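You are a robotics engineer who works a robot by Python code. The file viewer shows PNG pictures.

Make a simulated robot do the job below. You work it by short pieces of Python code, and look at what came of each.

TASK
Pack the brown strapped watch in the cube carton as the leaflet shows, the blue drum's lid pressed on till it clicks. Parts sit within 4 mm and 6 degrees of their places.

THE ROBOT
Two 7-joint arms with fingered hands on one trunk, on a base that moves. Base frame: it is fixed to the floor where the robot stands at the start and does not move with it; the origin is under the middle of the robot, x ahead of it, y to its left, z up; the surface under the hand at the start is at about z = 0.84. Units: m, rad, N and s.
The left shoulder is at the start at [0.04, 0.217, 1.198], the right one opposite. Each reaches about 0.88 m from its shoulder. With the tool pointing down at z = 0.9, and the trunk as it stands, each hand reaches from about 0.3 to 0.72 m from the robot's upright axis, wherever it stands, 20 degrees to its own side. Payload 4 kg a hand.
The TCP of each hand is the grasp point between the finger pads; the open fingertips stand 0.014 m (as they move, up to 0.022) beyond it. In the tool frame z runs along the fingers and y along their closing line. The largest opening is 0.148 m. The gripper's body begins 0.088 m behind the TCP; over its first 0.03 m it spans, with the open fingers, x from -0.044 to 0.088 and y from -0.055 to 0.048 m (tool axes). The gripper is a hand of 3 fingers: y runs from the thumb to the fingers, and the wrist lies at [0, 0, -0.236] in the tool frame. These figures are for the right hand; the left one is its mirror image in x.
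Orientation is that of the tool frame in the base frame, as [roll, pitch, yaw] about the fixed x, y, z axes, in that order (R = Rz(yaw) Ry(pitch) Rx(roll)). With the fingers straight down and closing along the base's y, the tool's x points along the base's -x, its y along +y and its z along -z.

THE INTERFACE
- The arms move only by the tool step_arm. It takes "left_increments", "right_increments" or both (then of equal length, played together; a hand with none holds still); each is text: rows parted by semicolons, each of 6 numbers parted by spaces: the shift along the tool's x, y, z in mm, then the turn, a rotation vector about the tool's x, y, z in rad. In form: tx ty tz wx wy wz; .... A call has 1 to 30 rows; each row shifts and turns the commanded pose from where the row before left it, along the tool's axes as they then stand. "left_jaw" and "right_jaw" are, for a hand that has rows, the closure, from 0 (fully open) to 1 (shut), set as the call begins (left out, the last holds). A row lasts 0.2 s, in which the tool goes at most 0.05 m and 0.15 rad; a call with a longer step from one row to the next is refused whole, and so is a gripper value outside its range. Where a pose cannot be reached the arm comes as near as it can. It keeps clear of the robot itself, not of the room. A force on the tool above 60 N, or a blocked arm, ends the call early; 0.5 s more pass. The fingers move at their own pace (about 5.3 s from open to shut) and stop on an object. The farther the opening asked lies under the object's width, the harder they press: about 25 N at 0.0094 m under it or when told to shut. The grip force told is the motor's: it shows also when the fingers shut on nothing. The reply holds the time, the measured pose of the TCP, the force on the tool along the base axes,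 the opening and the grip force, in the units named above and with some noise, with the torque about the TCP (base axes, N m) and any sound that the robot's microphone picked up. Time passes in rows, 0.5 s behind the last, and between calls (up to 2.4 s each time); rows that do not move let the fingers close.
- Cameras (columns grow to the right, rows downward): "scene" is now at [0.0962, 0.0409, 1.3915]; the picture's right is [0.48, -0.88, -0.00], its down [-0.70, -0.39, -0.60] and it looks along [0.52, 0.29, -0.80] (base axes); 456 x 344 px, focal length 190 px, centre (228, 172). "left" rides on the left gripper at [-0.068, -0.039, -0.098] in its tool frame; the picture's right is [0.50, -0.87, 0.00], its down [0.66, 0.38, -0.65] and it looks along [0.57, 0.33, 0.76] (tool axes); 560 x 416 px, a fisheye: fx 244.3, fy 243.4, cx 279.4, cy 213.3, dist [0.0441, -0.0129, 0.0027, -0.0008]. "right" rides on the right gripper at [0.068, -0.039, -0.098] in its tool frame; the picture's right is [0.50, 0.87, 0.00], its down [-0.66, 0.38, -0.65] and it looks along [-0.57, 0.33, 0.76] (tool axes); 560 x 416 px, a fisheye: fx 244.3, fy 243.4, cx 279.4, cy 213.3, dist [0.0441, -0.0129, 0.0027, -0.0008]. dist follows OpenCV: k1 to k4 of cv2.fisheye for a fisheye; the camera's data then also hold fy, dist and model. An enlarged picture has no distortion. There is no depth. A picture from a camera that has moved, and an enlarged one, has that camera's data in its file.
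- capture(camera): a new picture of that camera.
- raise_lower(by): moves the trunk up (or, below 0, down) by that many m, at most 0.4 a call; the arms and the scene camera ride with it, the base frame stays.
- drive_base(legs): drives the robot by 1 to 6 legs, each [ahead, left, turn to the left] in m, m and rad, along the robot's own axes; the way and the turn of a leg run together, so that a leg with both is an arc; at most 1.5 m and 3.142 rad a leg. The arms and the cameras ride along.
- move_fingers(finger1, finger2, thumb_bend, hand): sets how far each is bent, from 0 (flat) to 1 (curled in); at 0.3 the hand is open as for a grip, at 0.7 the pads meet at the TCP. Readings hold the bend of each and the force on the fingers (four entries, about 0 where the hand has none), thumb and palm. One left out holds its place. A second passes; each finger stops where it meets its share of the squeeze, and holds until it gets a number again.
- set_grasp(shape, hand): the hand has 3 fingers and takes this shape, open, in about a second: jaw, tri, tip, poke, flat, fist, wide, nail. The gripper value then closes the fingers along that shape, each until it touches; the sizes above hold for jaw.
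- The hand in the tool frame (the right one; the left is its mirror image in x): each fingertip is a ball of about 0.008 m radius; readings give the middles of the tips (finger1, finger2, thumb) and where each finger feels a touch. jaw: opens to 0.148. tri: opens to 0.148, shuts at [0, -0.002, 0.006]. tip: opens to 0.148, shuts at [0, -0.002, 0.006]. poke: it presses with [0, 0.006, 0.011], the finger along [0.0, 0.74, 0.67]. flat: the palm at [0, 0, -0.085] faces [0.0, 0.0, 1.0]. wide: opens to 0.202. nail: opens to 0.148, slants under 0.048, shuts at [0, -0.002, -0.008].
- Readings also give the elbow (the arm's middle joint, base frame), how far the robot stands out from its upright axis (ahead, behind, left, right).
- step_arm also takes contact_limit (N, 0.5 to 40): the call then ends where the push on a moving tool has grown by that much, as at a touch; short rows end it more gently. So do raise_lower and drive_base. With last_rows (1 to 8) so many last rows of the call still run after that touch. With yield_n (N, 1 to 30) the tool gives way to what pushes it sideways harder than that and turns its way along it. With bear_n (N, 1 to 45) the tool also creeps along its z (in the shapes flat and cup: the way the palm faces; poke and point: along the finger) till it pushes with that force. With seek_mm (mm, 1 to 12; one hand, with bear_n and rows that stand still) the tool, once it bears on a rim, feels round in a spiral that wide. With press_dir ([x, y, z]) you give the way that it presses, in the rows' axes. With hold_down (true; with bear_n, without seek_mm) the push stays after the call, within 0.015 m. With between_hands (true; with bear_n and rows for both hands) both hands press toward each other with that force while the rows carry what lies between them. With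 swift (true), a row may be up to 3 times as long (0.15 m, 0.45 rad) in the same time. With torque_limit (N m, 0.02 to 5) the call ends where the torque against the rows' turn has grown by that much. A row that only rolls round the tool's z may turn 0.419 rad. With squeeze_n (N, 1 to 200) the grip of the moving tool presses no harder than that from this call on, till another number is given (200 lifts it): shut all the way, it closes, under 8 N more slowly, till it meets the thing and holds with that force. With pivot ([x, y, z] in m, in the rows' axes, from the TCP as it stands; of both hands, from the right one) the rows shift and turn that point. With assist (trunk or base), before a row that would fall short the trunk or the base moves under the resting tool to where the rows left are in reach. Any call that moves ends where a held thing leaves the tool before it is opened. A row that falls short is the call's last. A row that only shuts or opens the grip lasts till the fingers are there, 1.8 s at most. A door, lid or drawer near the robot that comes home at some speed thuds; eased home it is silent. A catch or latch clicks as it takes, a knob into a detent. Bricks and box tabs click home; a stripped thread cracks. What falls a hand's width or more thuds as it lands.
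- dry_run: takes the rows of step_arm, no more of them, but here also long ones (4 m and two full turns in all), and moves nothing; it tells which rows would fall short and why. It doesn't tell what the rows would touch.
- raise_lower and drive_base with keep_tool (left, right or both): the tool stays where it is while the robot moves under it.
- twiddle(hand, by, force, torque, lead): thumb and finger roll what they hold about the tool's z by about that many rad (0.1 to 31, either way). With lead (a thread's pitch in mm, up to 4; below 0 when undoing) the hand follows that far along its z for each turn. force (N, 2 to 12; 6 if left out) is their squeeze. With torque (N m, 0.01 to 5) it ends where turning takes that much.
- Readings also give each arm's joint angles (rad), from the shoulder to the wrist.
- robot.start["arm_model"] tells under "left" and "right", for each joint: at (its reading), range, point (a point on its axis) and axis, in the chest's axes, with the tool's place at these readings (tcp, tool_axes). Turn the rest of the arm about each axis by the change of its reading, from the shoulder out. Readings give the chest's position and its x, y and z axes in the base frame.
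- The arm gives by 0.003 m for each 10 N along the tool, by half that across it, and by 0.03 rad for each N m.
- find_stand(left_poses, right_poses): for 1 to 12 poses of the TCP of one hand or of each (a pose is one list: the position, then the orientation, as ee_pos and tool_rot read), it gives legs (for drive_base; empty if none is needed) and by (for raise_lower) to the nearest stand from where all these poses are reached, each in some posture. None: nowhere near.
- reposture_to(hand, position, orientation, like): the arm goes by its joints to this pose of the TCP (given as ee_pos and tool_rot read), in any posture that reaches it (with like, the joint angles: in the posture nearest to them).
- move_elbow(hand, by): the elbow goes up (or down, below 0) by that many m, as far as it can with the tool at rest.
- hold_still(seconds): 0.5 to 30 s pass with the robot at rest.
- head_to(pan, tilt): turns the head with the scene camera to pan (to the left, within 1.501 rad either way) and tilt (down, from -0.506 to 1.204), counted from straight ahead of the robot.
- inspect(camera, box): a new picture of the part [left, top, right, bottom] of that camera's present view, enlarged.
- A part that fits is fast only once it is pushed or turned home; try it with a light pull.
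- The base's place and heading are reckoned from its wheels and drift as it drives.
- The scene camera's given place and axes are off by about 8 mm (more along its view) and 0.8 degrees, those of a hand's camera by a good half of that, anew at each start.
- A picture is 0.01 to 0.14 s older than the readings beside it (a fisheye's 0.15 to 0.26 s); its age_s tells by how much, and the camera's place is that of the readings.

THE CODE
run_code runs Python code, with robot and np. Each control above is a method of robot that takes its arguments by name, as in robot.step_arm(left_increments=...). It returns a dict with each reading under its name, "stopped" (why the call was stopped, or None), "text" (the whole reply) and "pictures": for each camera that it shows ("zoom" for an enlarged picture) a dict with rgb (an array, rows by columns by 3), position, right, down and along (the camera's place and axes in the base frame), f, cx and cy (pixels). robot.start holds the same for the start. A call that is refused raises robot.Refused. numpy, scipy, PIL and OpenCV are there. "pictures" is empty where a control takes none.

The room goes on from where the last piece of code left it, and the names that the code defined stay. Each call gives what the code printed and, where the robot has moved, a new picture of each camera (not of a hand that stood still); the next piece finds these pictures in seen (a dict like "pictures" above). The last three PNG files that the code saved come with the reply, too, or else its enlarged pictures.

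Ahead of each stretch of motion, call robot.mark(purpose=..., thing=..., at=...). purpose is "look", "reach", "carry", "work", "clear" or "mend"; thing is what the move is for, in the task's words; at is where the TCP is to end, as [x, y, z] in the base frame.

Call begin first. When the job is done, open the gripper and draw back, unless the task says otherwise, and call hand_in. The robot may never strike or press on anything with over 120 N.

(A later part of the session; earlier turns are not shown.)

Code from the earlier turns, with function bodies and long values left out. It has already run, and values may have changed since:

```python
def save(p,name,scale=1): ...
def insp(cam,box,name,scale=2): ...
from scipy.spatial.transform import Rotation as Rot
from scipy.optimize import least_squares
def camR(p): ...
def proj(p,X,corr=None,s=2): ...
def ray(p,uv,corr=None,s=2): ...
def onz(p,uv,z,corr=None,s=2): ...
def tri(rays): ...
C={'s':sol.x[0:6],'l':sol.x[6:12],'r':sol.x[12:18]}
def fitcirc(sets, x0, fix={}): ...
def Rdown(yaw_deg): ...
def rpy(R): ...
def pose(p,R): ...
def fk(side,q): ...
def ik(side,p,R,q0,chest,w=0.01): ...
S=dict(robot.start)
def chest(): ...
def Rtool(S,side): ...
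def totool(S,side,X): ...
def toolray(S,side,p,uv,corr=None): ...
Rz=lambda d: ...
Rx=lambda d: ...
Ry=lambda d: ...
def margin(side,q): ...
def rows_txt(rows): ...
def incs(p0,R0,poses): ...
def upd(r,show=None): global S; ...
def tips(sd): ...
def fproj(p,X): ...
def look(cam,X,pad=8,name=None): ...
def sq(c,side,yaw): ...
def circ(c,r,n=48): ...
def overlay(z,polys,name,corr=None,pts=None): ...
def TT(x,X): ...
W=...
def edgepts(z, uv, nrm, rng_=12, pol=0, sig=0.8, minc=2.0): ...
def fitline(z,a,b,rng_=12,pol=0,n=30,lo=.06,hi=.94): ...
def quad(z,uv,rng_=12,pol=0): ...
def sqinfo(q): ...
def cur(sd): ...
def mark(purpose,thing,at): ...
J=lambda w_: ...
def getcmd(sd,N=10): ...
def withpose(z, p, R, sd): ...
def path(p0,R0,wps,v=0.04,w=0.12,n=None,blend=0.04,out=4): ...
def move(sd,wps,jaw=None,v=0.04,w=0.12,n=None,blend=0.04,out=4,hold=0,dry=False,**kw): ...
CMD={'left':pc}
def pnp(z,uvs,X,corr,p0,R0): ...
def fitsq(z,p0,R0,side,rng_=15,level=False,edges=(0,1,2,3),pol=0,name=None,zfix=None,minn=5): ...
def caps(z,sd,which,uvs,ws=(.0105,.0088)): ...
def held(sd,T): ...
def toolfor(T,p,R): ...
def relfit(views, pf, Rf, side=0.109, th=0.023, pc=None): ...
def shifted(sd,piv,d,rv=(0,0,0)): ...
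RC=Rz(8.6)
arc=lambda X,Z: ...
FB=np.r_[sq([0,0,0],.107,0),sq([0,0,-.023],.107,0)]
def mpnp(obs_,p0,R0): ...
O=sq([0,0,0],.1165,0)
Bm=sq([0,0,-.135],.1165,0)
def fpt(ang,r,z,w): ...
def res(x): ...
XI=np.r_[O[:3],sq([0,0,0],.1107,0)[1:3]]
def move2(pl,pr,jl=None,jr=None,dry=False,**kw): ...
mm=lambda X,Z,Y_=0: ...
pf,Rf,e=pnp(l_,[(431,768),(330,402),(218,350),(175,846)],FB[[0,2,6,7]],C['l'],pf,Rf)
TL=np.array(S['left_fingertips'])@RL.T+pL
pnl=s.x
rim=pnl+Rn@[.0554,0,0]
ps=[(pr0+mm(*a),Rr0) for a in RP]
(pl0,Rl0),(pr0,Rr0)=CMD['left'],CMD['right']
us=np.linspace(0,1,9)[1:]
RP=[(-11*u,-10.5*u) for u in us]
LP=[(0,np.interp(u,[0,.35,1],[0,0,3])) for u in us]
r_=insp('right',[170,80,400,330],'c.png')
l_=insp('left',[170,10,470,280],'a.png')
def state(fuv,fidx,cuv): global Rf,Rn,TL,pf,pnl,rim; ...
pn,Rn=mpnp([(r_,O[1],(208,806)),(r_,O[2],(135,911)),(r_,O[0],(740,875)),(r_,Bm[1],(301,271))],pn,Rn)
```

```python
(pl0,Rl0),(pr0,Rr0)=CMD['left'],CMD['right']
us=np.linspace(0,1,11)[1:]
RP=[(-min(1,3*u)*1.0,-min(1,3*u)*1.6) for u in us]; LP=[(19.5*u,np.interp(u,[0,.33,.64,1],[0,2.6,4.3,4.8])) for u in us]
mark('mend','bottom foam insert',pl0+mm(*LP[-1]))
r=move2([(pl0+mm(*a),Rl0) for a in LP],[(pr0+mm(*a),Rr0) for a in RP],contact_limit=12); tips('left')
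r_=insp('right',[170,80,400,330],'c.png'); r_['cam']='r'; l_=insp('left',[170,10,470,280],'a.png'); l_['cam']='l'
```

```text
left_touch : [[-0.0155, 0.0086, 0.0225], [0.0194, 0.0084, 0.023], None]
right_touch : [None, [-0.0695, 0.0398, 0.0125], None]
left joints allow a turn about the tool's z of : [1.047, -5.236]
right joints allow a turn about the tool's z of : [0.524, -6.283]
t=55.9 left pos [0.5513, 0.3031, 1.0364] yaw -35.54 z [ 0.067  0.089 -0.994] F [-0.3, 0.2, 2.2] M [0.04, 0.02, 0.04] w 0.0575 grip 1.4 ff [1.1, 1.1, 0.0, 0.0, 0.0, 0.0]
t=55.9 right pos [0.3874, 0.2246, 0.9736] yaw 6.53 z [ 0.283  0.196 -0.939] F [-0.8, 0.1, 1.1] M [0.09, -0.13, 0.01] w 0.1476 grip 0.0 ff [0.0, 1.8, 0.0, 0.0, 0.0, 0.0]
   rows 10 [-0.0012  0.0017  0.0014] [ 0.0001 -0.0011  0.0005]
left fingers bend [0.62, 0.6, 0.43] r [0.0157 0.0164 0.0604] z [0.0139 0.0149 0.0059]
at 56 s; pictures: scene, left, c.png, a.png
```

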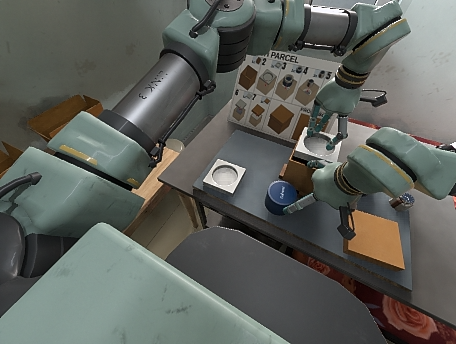

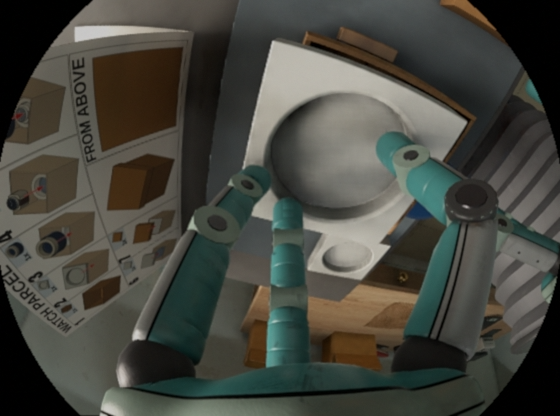

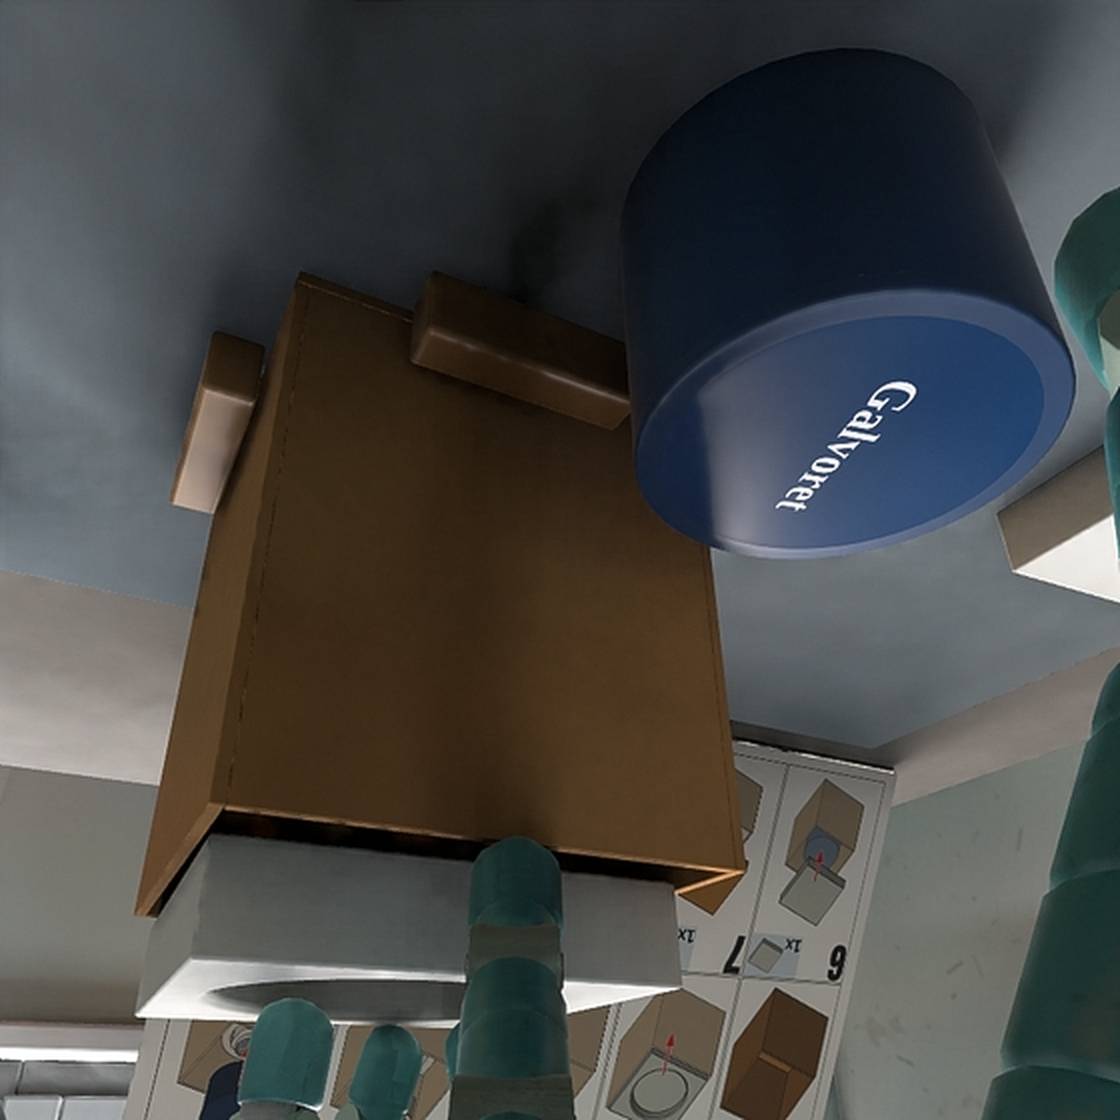

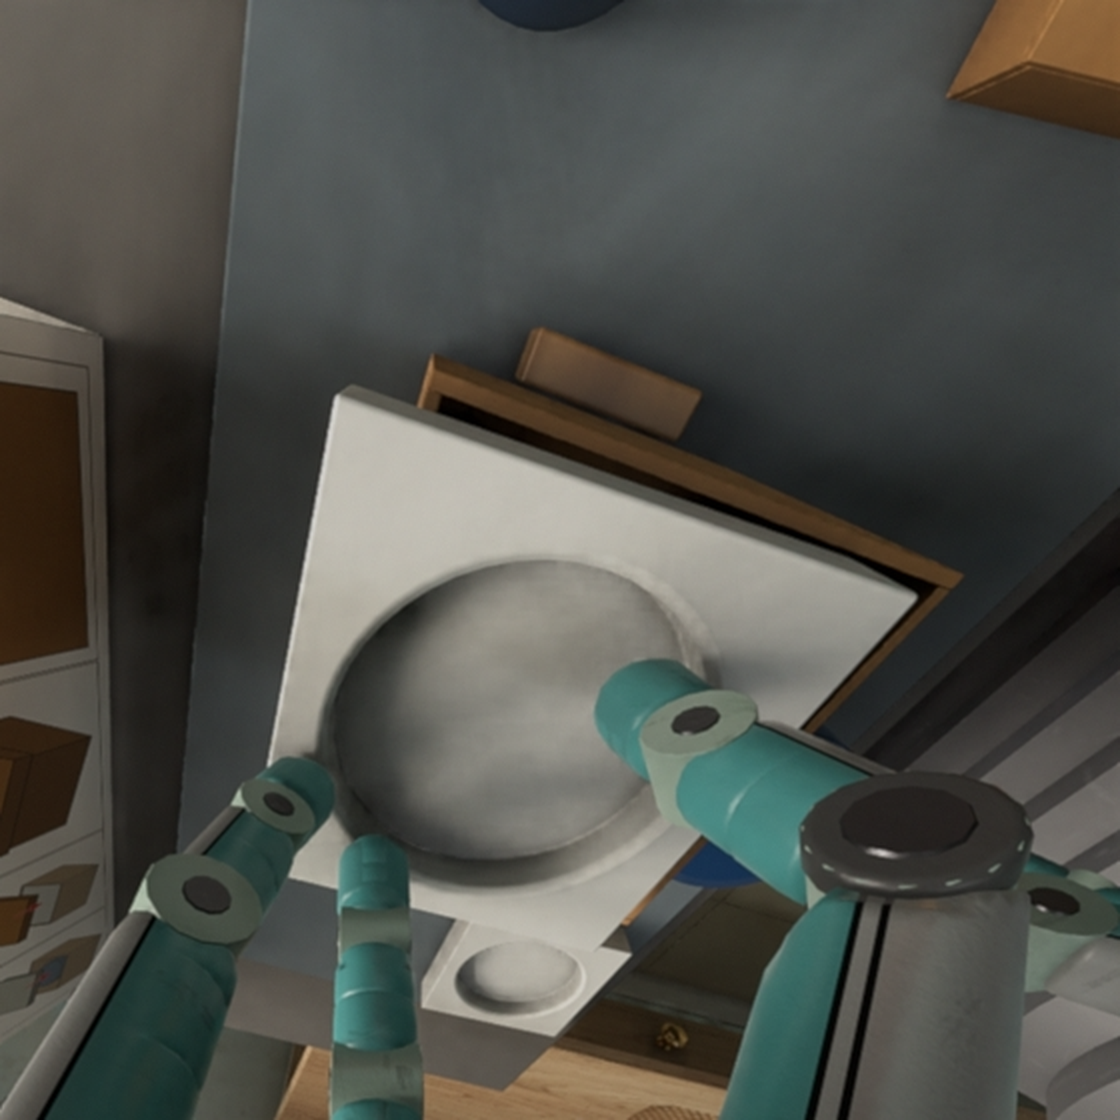

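```python
Rn=RC
state([(597,951),(919,598),(336,394),(355,385)],[0,1,2,6],[None,(964,578),(433,353),(935,586),(445,395)])
pf,Rf=fitsq(l_,pf,Rf,.1075,6)
pL,RL=cur('left'); print((TL-pf)@Rf,[(pL+RL@t-pf)@Rf for t in ([-0.0155,0.0086,0.0225],[0.0194,0.0084,0.023])])
```

```text
foam [0.5282 0.2806 1.0122] [-0.4617  1.5297  9.9528] 2.7023849650358898
tips in foam frame
 [[ 0.0431  0.0185  0.0129]
 [ 0.0219  0.0346  0.011 ]
 [-0.0159 -0.0235  0.011 ]]
carton(left) [0.5112 0.277  0.9902] 12.242433577247425
far rim in foam frame [ 0.0387 -0.0017 -0.021 ] tip1-rim [0.0049 0.0206 0.0336]
sq [0.5281 0.2807 1.014 ] rpy [ 0.   -0.7   9.69] rms 0.33 [(0, 30), (1, 39), (2, 35), (3, 25)]
[[ 0.0435  0.0187  0.0093]
 [ 0.0221  0.0347  0.008 ]
 [-0.0154 -0.0236  0.01  ]] [array([0.0455, 0.0149, 0.0005]), array([0.0208, 0.0396, 0.0002])]
at 56 s; pictures: none, as the robot has not moved
```

```python
(pl0,Rl0),(pr0,Rr0)=CMD['left'],CMD['right']
us=np.linspace(0,1,5)[1:]
RP=[(0,-min(1,2*u)*1.0) for u in us]; LP=[(7*u,-0.3*u,-5*u) for u in us]
mark('mend','bottom foam insert',pl0+mm(17,0,-20))
r=move2([(pl0+mm(*a),Rl0) for a in LP],[(pr0+mm(*a),Rr0) for a in RP],contact_limit=12); tips('left')
l_=insp('left',[170,10,470,280],'a.png'); l_['cam']='l'
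pf0=pf.copy(); pf,Rf=fitsq(l_,pf+mm(4,0,-3),Rf,.1075,30,name='a.png'); print('foam moved',(pf-pf0)@RC)
pL,RL=cur('left'); TL=np.array(S['left_fingertips'])@RL.T+pL; print((TL-pf)@Rf)
```

```text
left_touch : [[-0.0157, 0.0091, 0.0234], [0.0204, 0.0092, 0.0231], None]
right_touch : [None, [-0.0691, 0.0404, 0.0123], None]
left joints allow a turn about the tool's z of : [1.047, -5.236]
right joints allow a turn about the tool's z of : [0.524, -6.283]
t=57.3 left pos [0.5587, 0.2971, 1.0361] yaw -35.55 z [ 0.066  0.09  -0.994] F [-1.1, -0.2, 4.0] M [0.09, 0.01, 0.0] w 0.0577 grip 2.4 ff [1.1, 3.1, 0.0, 0.0, 0.0, 0.1]
t=57.3 right pos [0.3879, 0.2254, 0.9723] yaw 6.53 z [ 0.283  0.196 -0.939] F [-1.2, 0.4, 1.4] M [0.08, -0.12, 0.0] w 0.1476 grip 0.0 ff [0.0, 1.5, 0.1, 0.0, 0.0, 0.1]
   rows 4 [-0.0014 -0.0004  0.0014] [ 0.0006 -0.0003  0.0002]
left fingers bend [0.62, 0.6, 0.43] r [0.0155 0.0171 0.0604] z [0.0136 0.0155 0.0059]
sq [0.5292 0.2803 1.013 ] rpy [-0.   -0.78  9.67] rms 0.26 [(0, 27), (1, 39), (2, 29), (3, 29)]
foam moved [ 0.0011 -0.0006 -0.001 ]
[[ 0.0485  0.011   0.01  ]
 [ 0.0272  0.0288  0.0081]
 [-0.0101 -0.0302  0.0106]]
at 57 s; pictures: scene, left, a.png
```

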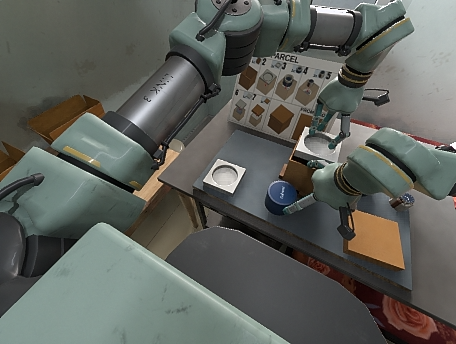

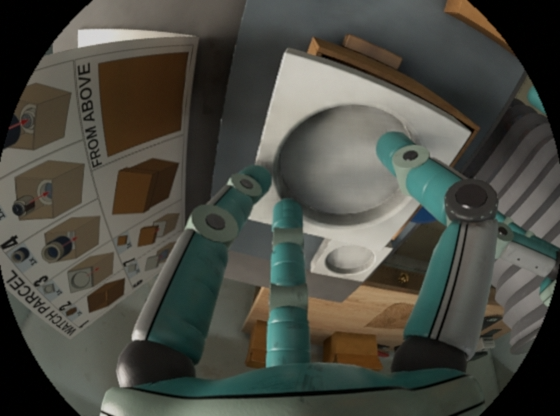

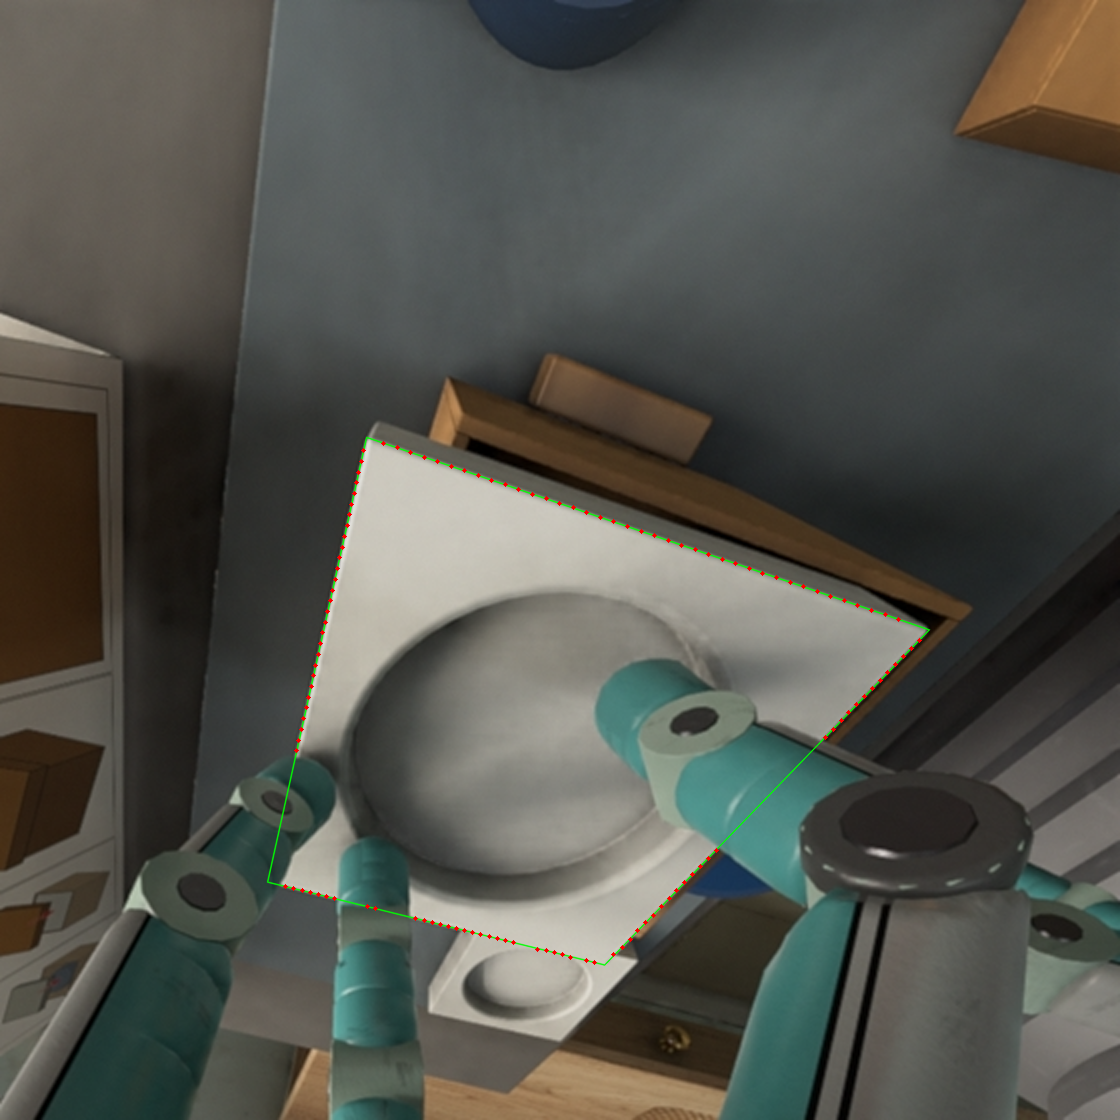

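```python
pl0,Rl0=CMD['left']
mark('mend','bottom foam insert',pl0+mm(-17,-12,7))
r=upd(robot.move_fingers(thumb_bend=0.49,hand='left'),'left'); tips('left')
r=move('left',[(pl0+mm(-17,0,7.5),Rl0)],v=0.002,out=1,hold=3,bear_n=2.5); tips('left')
l_=insp('left',[170,10,470,280],'a.png'); l_['cam']='l'
pf0=pf.copy(); pf,Rf=fitsq(l_,pf,Rf,.1075,30,name='a.png'); print('foam moved',(pf-pf0)@RC)
pL,RL=cur('left'); TL=np.array(S['left_fingertips'])@RL.T+pL; print((TL-pf)@Rf)
```

```text
left_mean force : [-0.46, 0.15, 3.34]
left_touch : [[-0.0159, 0.0093, 0.0233], [0.0204, 0.0085, 0.0227], None]
right_mean force : [-0.25, 0.13, 1.89]
right_touch : [None, [-0.0687, 0.0399, 0.0126], None]
t=58.3 left pos [0.5584, 0.297, 1.0361] yaw -35.54 z [ 0.068  0.09  -0.994] F [-0.8, 1.1, 4.1] M [0.07, 0.05, 0.05] w 0.0451 grip 1.6 ff [1.0, 2.3, 0.0, 0.0, 0.0, 0.0]
left fingers bend [0.62, 0.6, 0.4] r [0.0155 0.0181 0.0464] z [0.0136 0.0156 0.0051]
STOPPED: stopped in row 9 (left hand): the held thing left the tool; the commanded pose is now the measured one
left_touch : [[-0.0165, 0.0101, 0.0229], [0.0183, 0.0119, 0.0233], None]
right_touch : [None, [-0.0685, 0.0406, 0.0117], None]
left joints allow a turn about the tool's z of : [1.047, -5.236]
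stopped in row 9 (left hand) : the held thing left the tool; the commanded pose is now the measured one
t=60.5 left pos [0.5471, 0.3007, 1.036] yaw -35.51 z [ 0.072  0.087 -0.994] F [-0.4, 0.2, 2.3] M [0.05, -0.02, 0.04] w 0.0419 grip 1.0 ff [1.4, 0.3, 0.0, 0.0, 0.1, 0.1]
   rows 14 meas-target [ 0.0049 -0.0017  0.0013]
left fingers bend [0.61, 0.6, 0.42] r [0.0164 0.017  0.0436] z [0.014  0.0152 0.0048]
sq [0.5279 0.2802 1.0141] rpy [ 0.05 -0.31  9.71] rms 0.24 [(0, 29), (1, 39), (2, 33), (3, 26)]
foam moved [-0.0014  0.0002  0.0011]
[[ 0.04    0.0181  0.0092]
 [ 0.0181  0.0341  0.0074]
 [-0.0078 -0.0133  0.0123]]
at 60 s; pictures: scene, left, a.png
```

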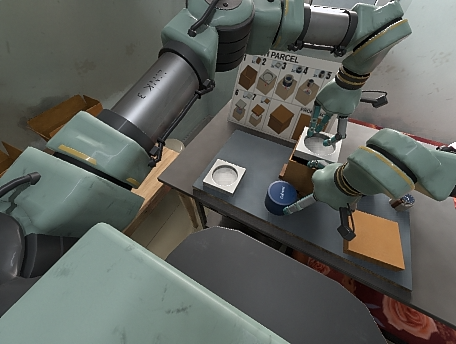

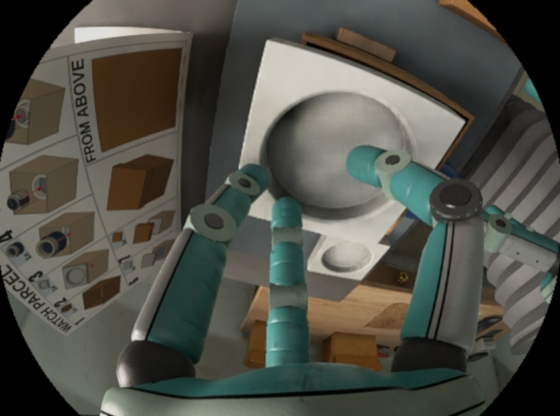

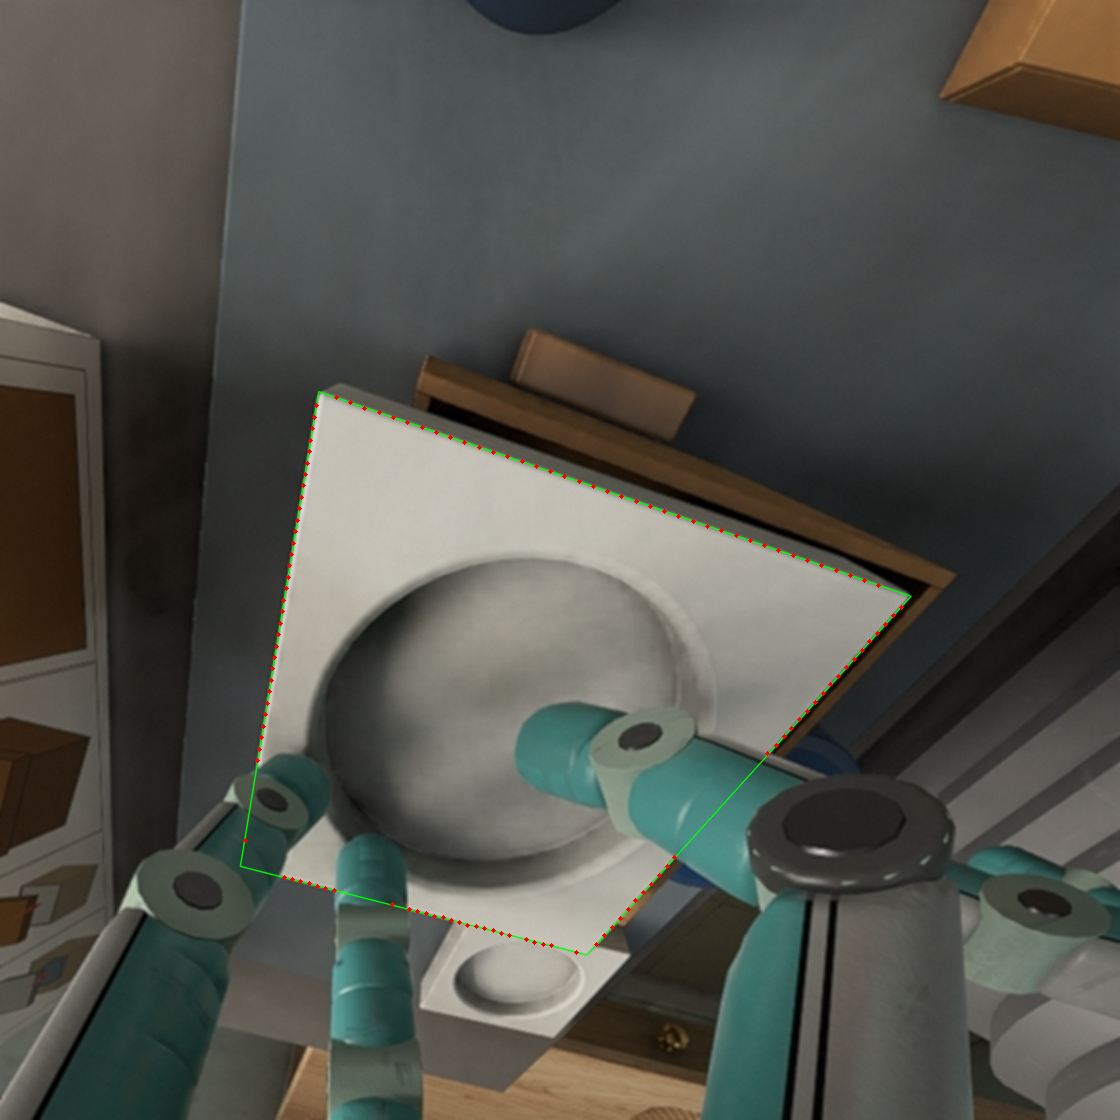

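```python
CMD['left']=cur('left'); pl0,Rl0=CMD['left']
r=move('left',[(pl0+mm(-8.5,0,1.5),Rl0)],v=0.002,out=1,hold=6,bear_n=3); tips('left')
l_=insp('left',[170,10,470,280],'a.png'); l_['cam']='l'
pf0=pf.copy(); pf,Rf=fitsq(l_,pf,Rf,.1075,30,name='a.png'); print('foam moved',(pf-pf0)@RC)
pL,RL=cur('left'); TL=np.array(S['left_fingertips'])@RL.T+pL; print((TL-pf)@Rf)
```

```text
STOPPED: stopped in row 2 (left hand): the held thing left the tool; the commanded pose is now the measured one
left_touch : [[-0.0168, 0.0098, 0.0231], [0.0179, 0.0118, 0.0228], None]
right_touch : [None, [-0.0693, 0.0389, 0.0132], None]
left joints allow a turn about the tool's z of : [1.047, -5.236]
stopped in row 2 (left hand) : the held thing left the tool; the commanded pose is now the measured one
t=61.2 left pos [0.5473, 0.3005, 1.0361] yaw -35.51 z [ 0.072  0.087 -0.994] F [-0.4, 0.1, 2.3] M [0.02, -0.02, -0.02] w 0.0417 grip 1.1 ff [1.1, 0.5, 0.2, 0.0, 0.0, 0.1]
   rows 12 meas-target [ 0.0088 -0.0004  0.0001]
left fingers bend [0.61, 0.6, 0.42] r [0.0164 0.017  0.0436] z [0.014  0.0152 0.0048]
sq [0.5277 0.2802 1.014 ] rpy [ 0.02 -0.39  9.72] rms 0.37 [(0, 31), (1, 39), (2, 33), (3, 29)]
foam moved [-0.0002  0.     -0.0001]
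[[ 0.0404  0.0179  0.0093]
 [ 0.0184  0.0338  0.0075]
 [-0.0074 -0.0136  0.0125]]
at 61 s; pictures: scene, a.png
```

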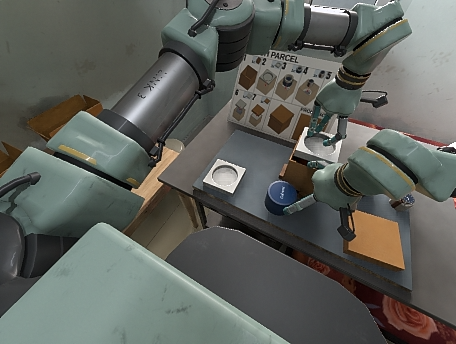

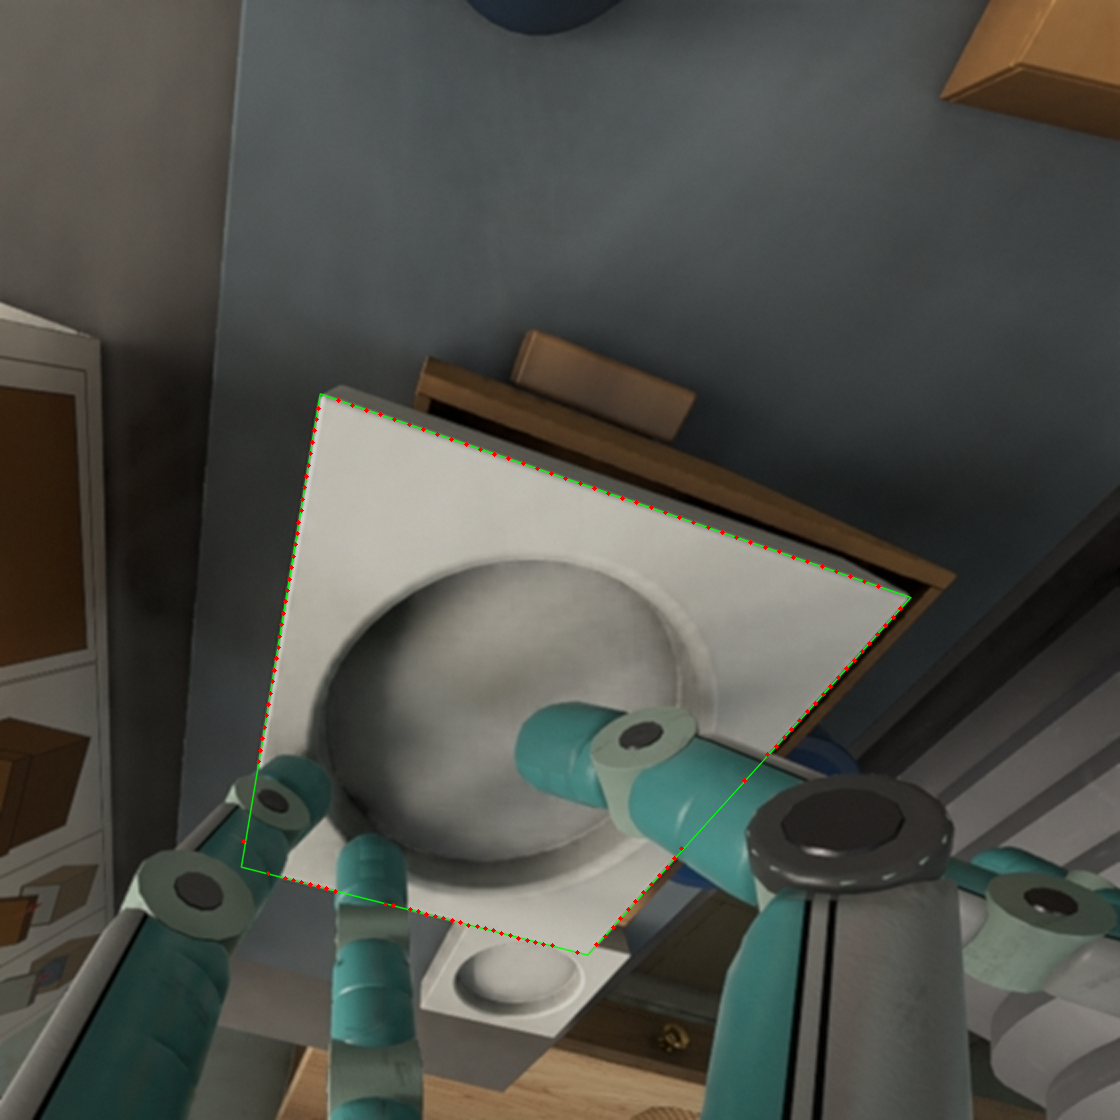

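```python
CMD['left']=cur('left')
r=move('left',[(pl0+mm(-2,-1.2,.5),Rl0),(pl0+mm(-8.5,-3,1.5),Rl0)],v=0.002,out=1,hold=6,blend=.002,bear_n=3.5); tips('left')
l_=insp('left',[170,10,470,280],'a.png'); l_['cam']='l'
pf0=pf.copy(); pf,Rf=fitsq(l_,pf,Rf,.1075,30,name='a.png'); print('foam moved',(pf-pf0)@RC)
pL,RL=cur('left'); TL=np.array(S['left_fingertips'])@RL.T+pL; print((TL-pf)@Rf)
```

```text
STOPPED: stopped in row 6 (left hand): the held thing left the tool; the commanded pose is now the measured one
left_touch : [[-0.0181, 0.0103, 0.0236], None, None]
right_touch : [None, [-0.0689, 0.04, 0.012], None]
left joints allow a turn about the tool's z of : [1.047, -5.236]
stopped in row 6 (left hand) : the held thing left the tool; the commanded pose is now the measured one
t=62.8 left pos [0.5439, 0.3013, 1.0358] yaw -35.48 z [ 0.078  0.091 -0.993] F [0.7, 0.7, 1.1] M [0.01, -0.07, 0.0] w 0.0423 grip 0.7 ff [1.9, 0.0, 0.1, 0.0, 0.1, 0.0]
   rows 13 meas-target [0.0054 0.0004 0.0028]
left fingers bend [0.61, 0.6, 0.42] r [0.0183 0.017  0.0436] z [0.0154 0.0152 0.0048]
sq [0.5238 0.2796 1.0134] rpy [ 0.11 -1.99  9.87] rms 0.25 [(0, 30), (1, 39), (2, 33), (3, 28)]
foam moved [-0.0039 -0.0001 -0.0006]
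[[ 0.0434  0.0183  0.0072]
 [ 0.0196  0.0352  0.0072]
 [-0.0063 -0.0121  0.0127]]
at 63 s; pictures: scene, left, a.png
```

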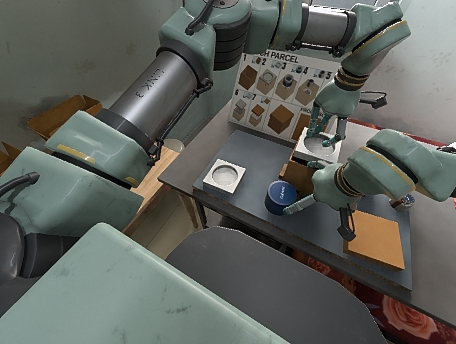

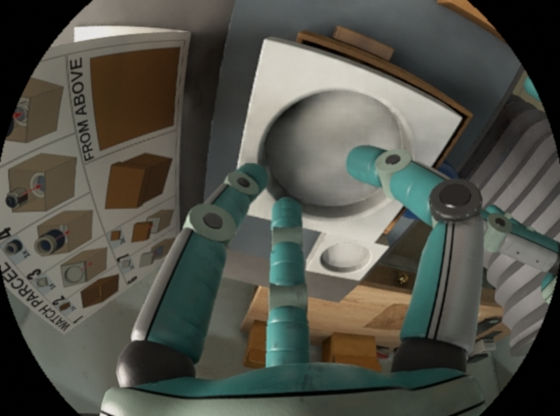

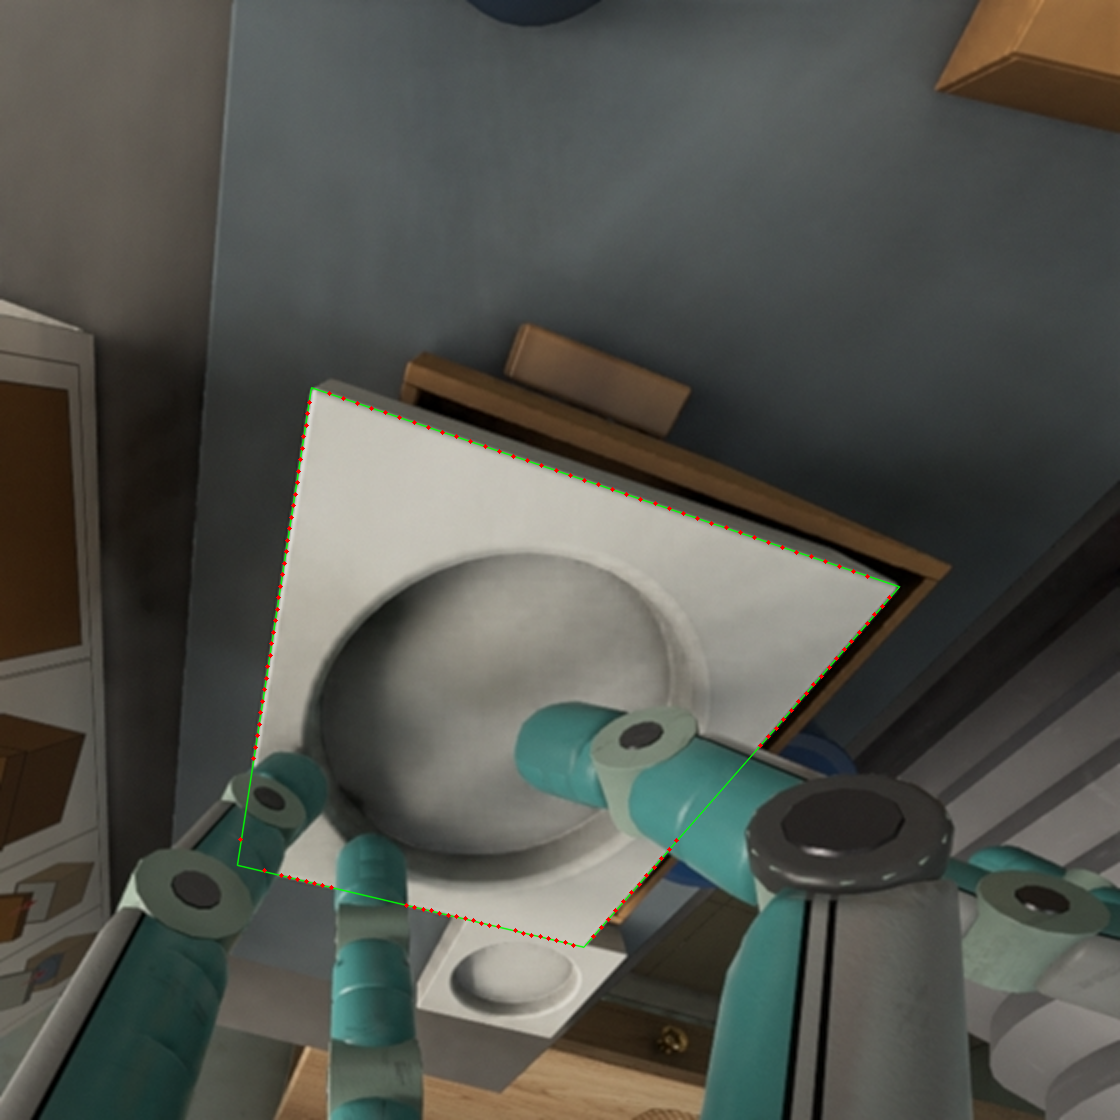

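```python
CMD['left']=cur('left')
r=move('left',[(pl0+mm(-3,2.5,1),Rl0),(pl0+mm(-11,2,0),Rl0)],v=0.003,out=1,blend=.002); tips('left')
l_=insp('left',[170,10,470,280],'a.png'); l_['cam']='l'
pf0=pf.copy(); pf,Rf=fitsq(l_,np.array([.5277,.2802,1.014]),Rz(9.7),.1075,30,name='a.png'); print('foam moved',(pf-pf0)@RC)
pL,RL=cur('left'); TL=np.array(S['left_fingertips'])@RL.T+pL; print((TL-pf)@Rf)
s_=look('scene',np.r_[sq(pf,.11,8.6),sq(W['carton'],.12,8.6)],3,'b.png')
```

```text
right_touch : [None, [-0.0693, 0.0397, 0.0127], None]
left joints allow a turn about the tool's z of : [1.047, -5.236]
t=64.3 left pos [0.5386, 0.3003, 1.0381] yaw -35.51 z [ 0.072  0.087 -0.994] F [-0.3, 0.0, -0.4] M [-0.01, -0.04, -0.03] w 0.0416 grip 0.4 ff [0.2, 0.0, 0.0, 0.1, 0.0, 0.0]
   rows 6 meas-target [0.0024 0.0012 0.0001]
left fingers bend [0.61, 0.6, 0.42] r [0.0154 0.0173 0.0436] z [0.0144 0.0151 0.0048]
sq [0.5217 0.2758 1.0163] rpy [-0.17 -1.72  8.93] rms 1.08 [(0, 30), (1, 37), (2, 35), (3, 18)]
foam moved [-0.0026 -0.0034  0.0029]
[[ 0.0373  0.0218  0.0077]
 [ 0.0169  0.0392  0.0072]
 [-0.009  -0.0091  0.0123]]
at 64 s; pictures: scene, left, a.png, b.png
```

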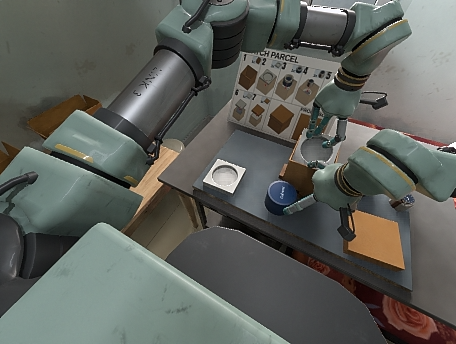

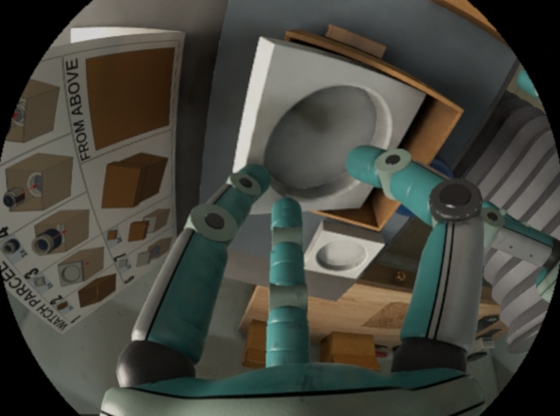

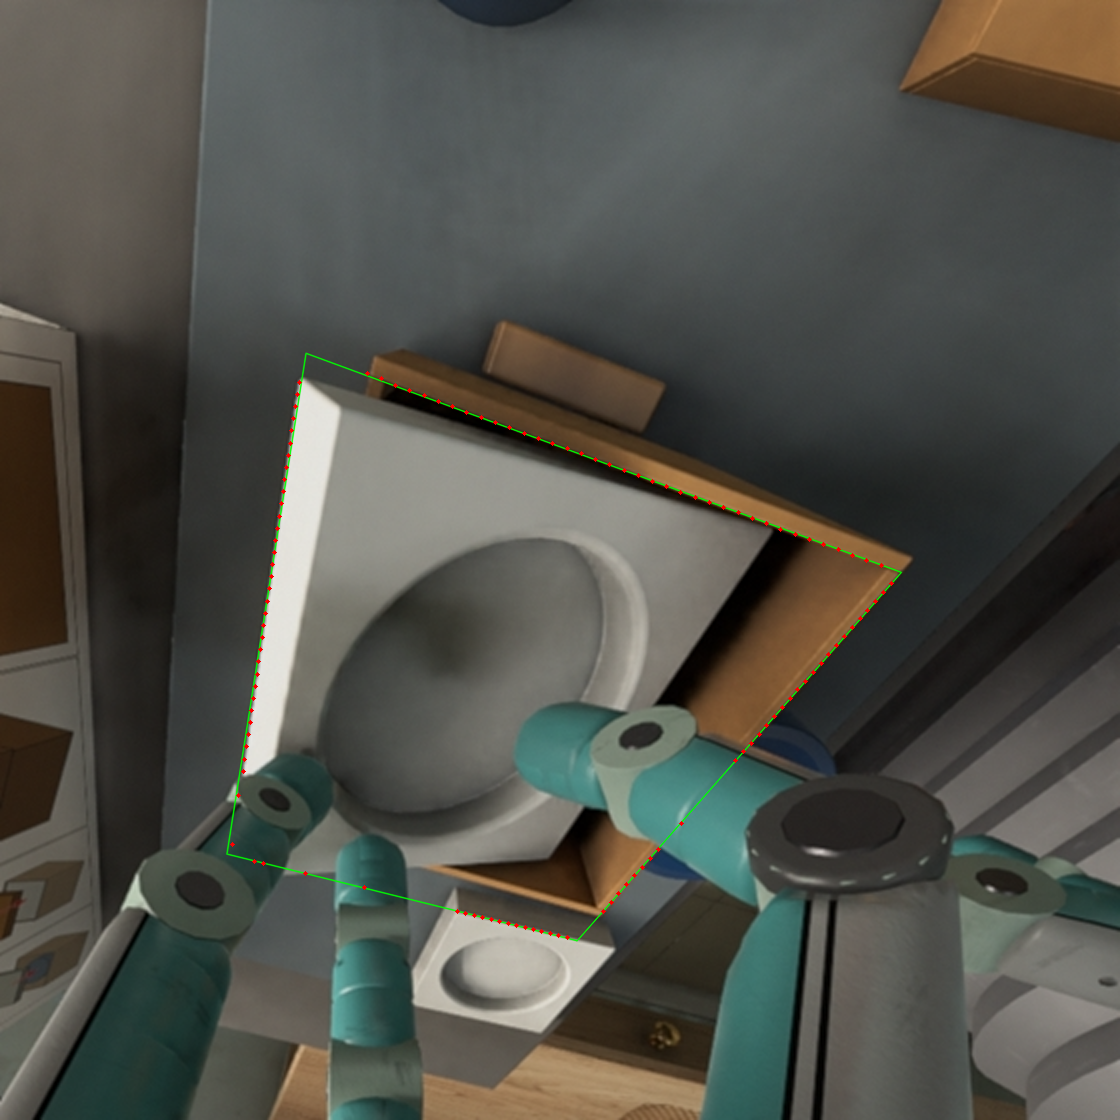

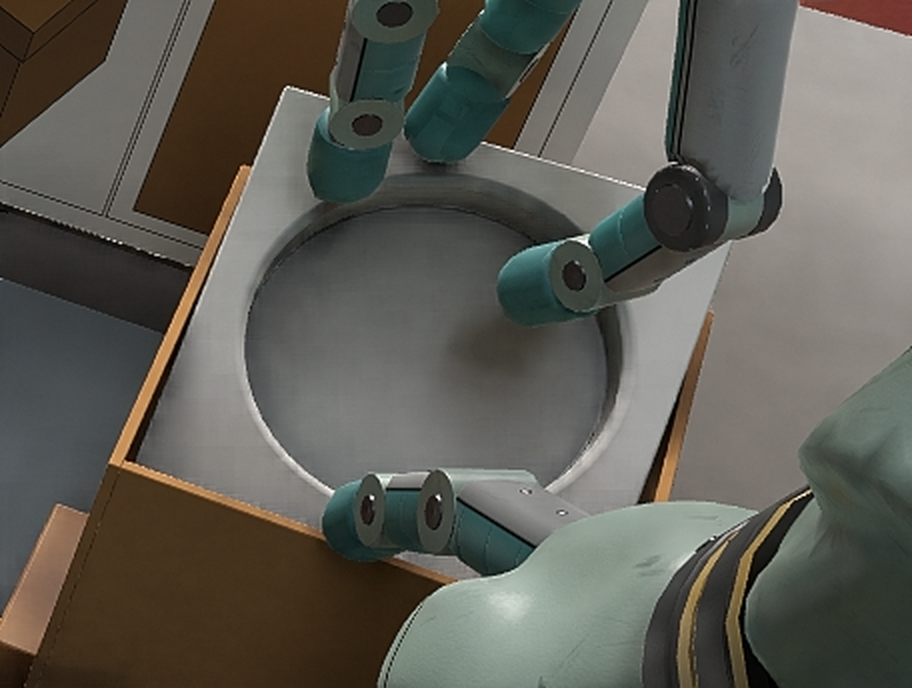

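```python
r_=insp('right',[170,80,400,330],'c.png'); r_['cam']='r'
pf,Rf,e=pnp(l_,[(548,861),(343,408),(301,379)],FB[[0,2,6]],C['l'],np.array([.515,.28,1.0]),RC@Ry(-27))
pf,Rf=fitsq(l_,pf,Rf,.1075,8,name='a.png',edges=(0,2,3))
pL,RL=cur('left'); TL=np.array(S['left_fingertips'])@RL.T+pL; print((TL-pf)@Rf,TL[0])
```

```text
sq [0.5184 0.2792 0.9971] rpy [ -0.23 -24.86   9.81] rms 0.31 [(0, 29), (2, 32), (3, 26)]
[[ 0.0481  0.0174  0.0086]
 [ 0.0294  0.0351  0.0161]
 [ 0.007  -0.0129  0.0313]] [0.5549 0.3031 1.025 ]
at 64 s; pictures: c.png, a.png
```

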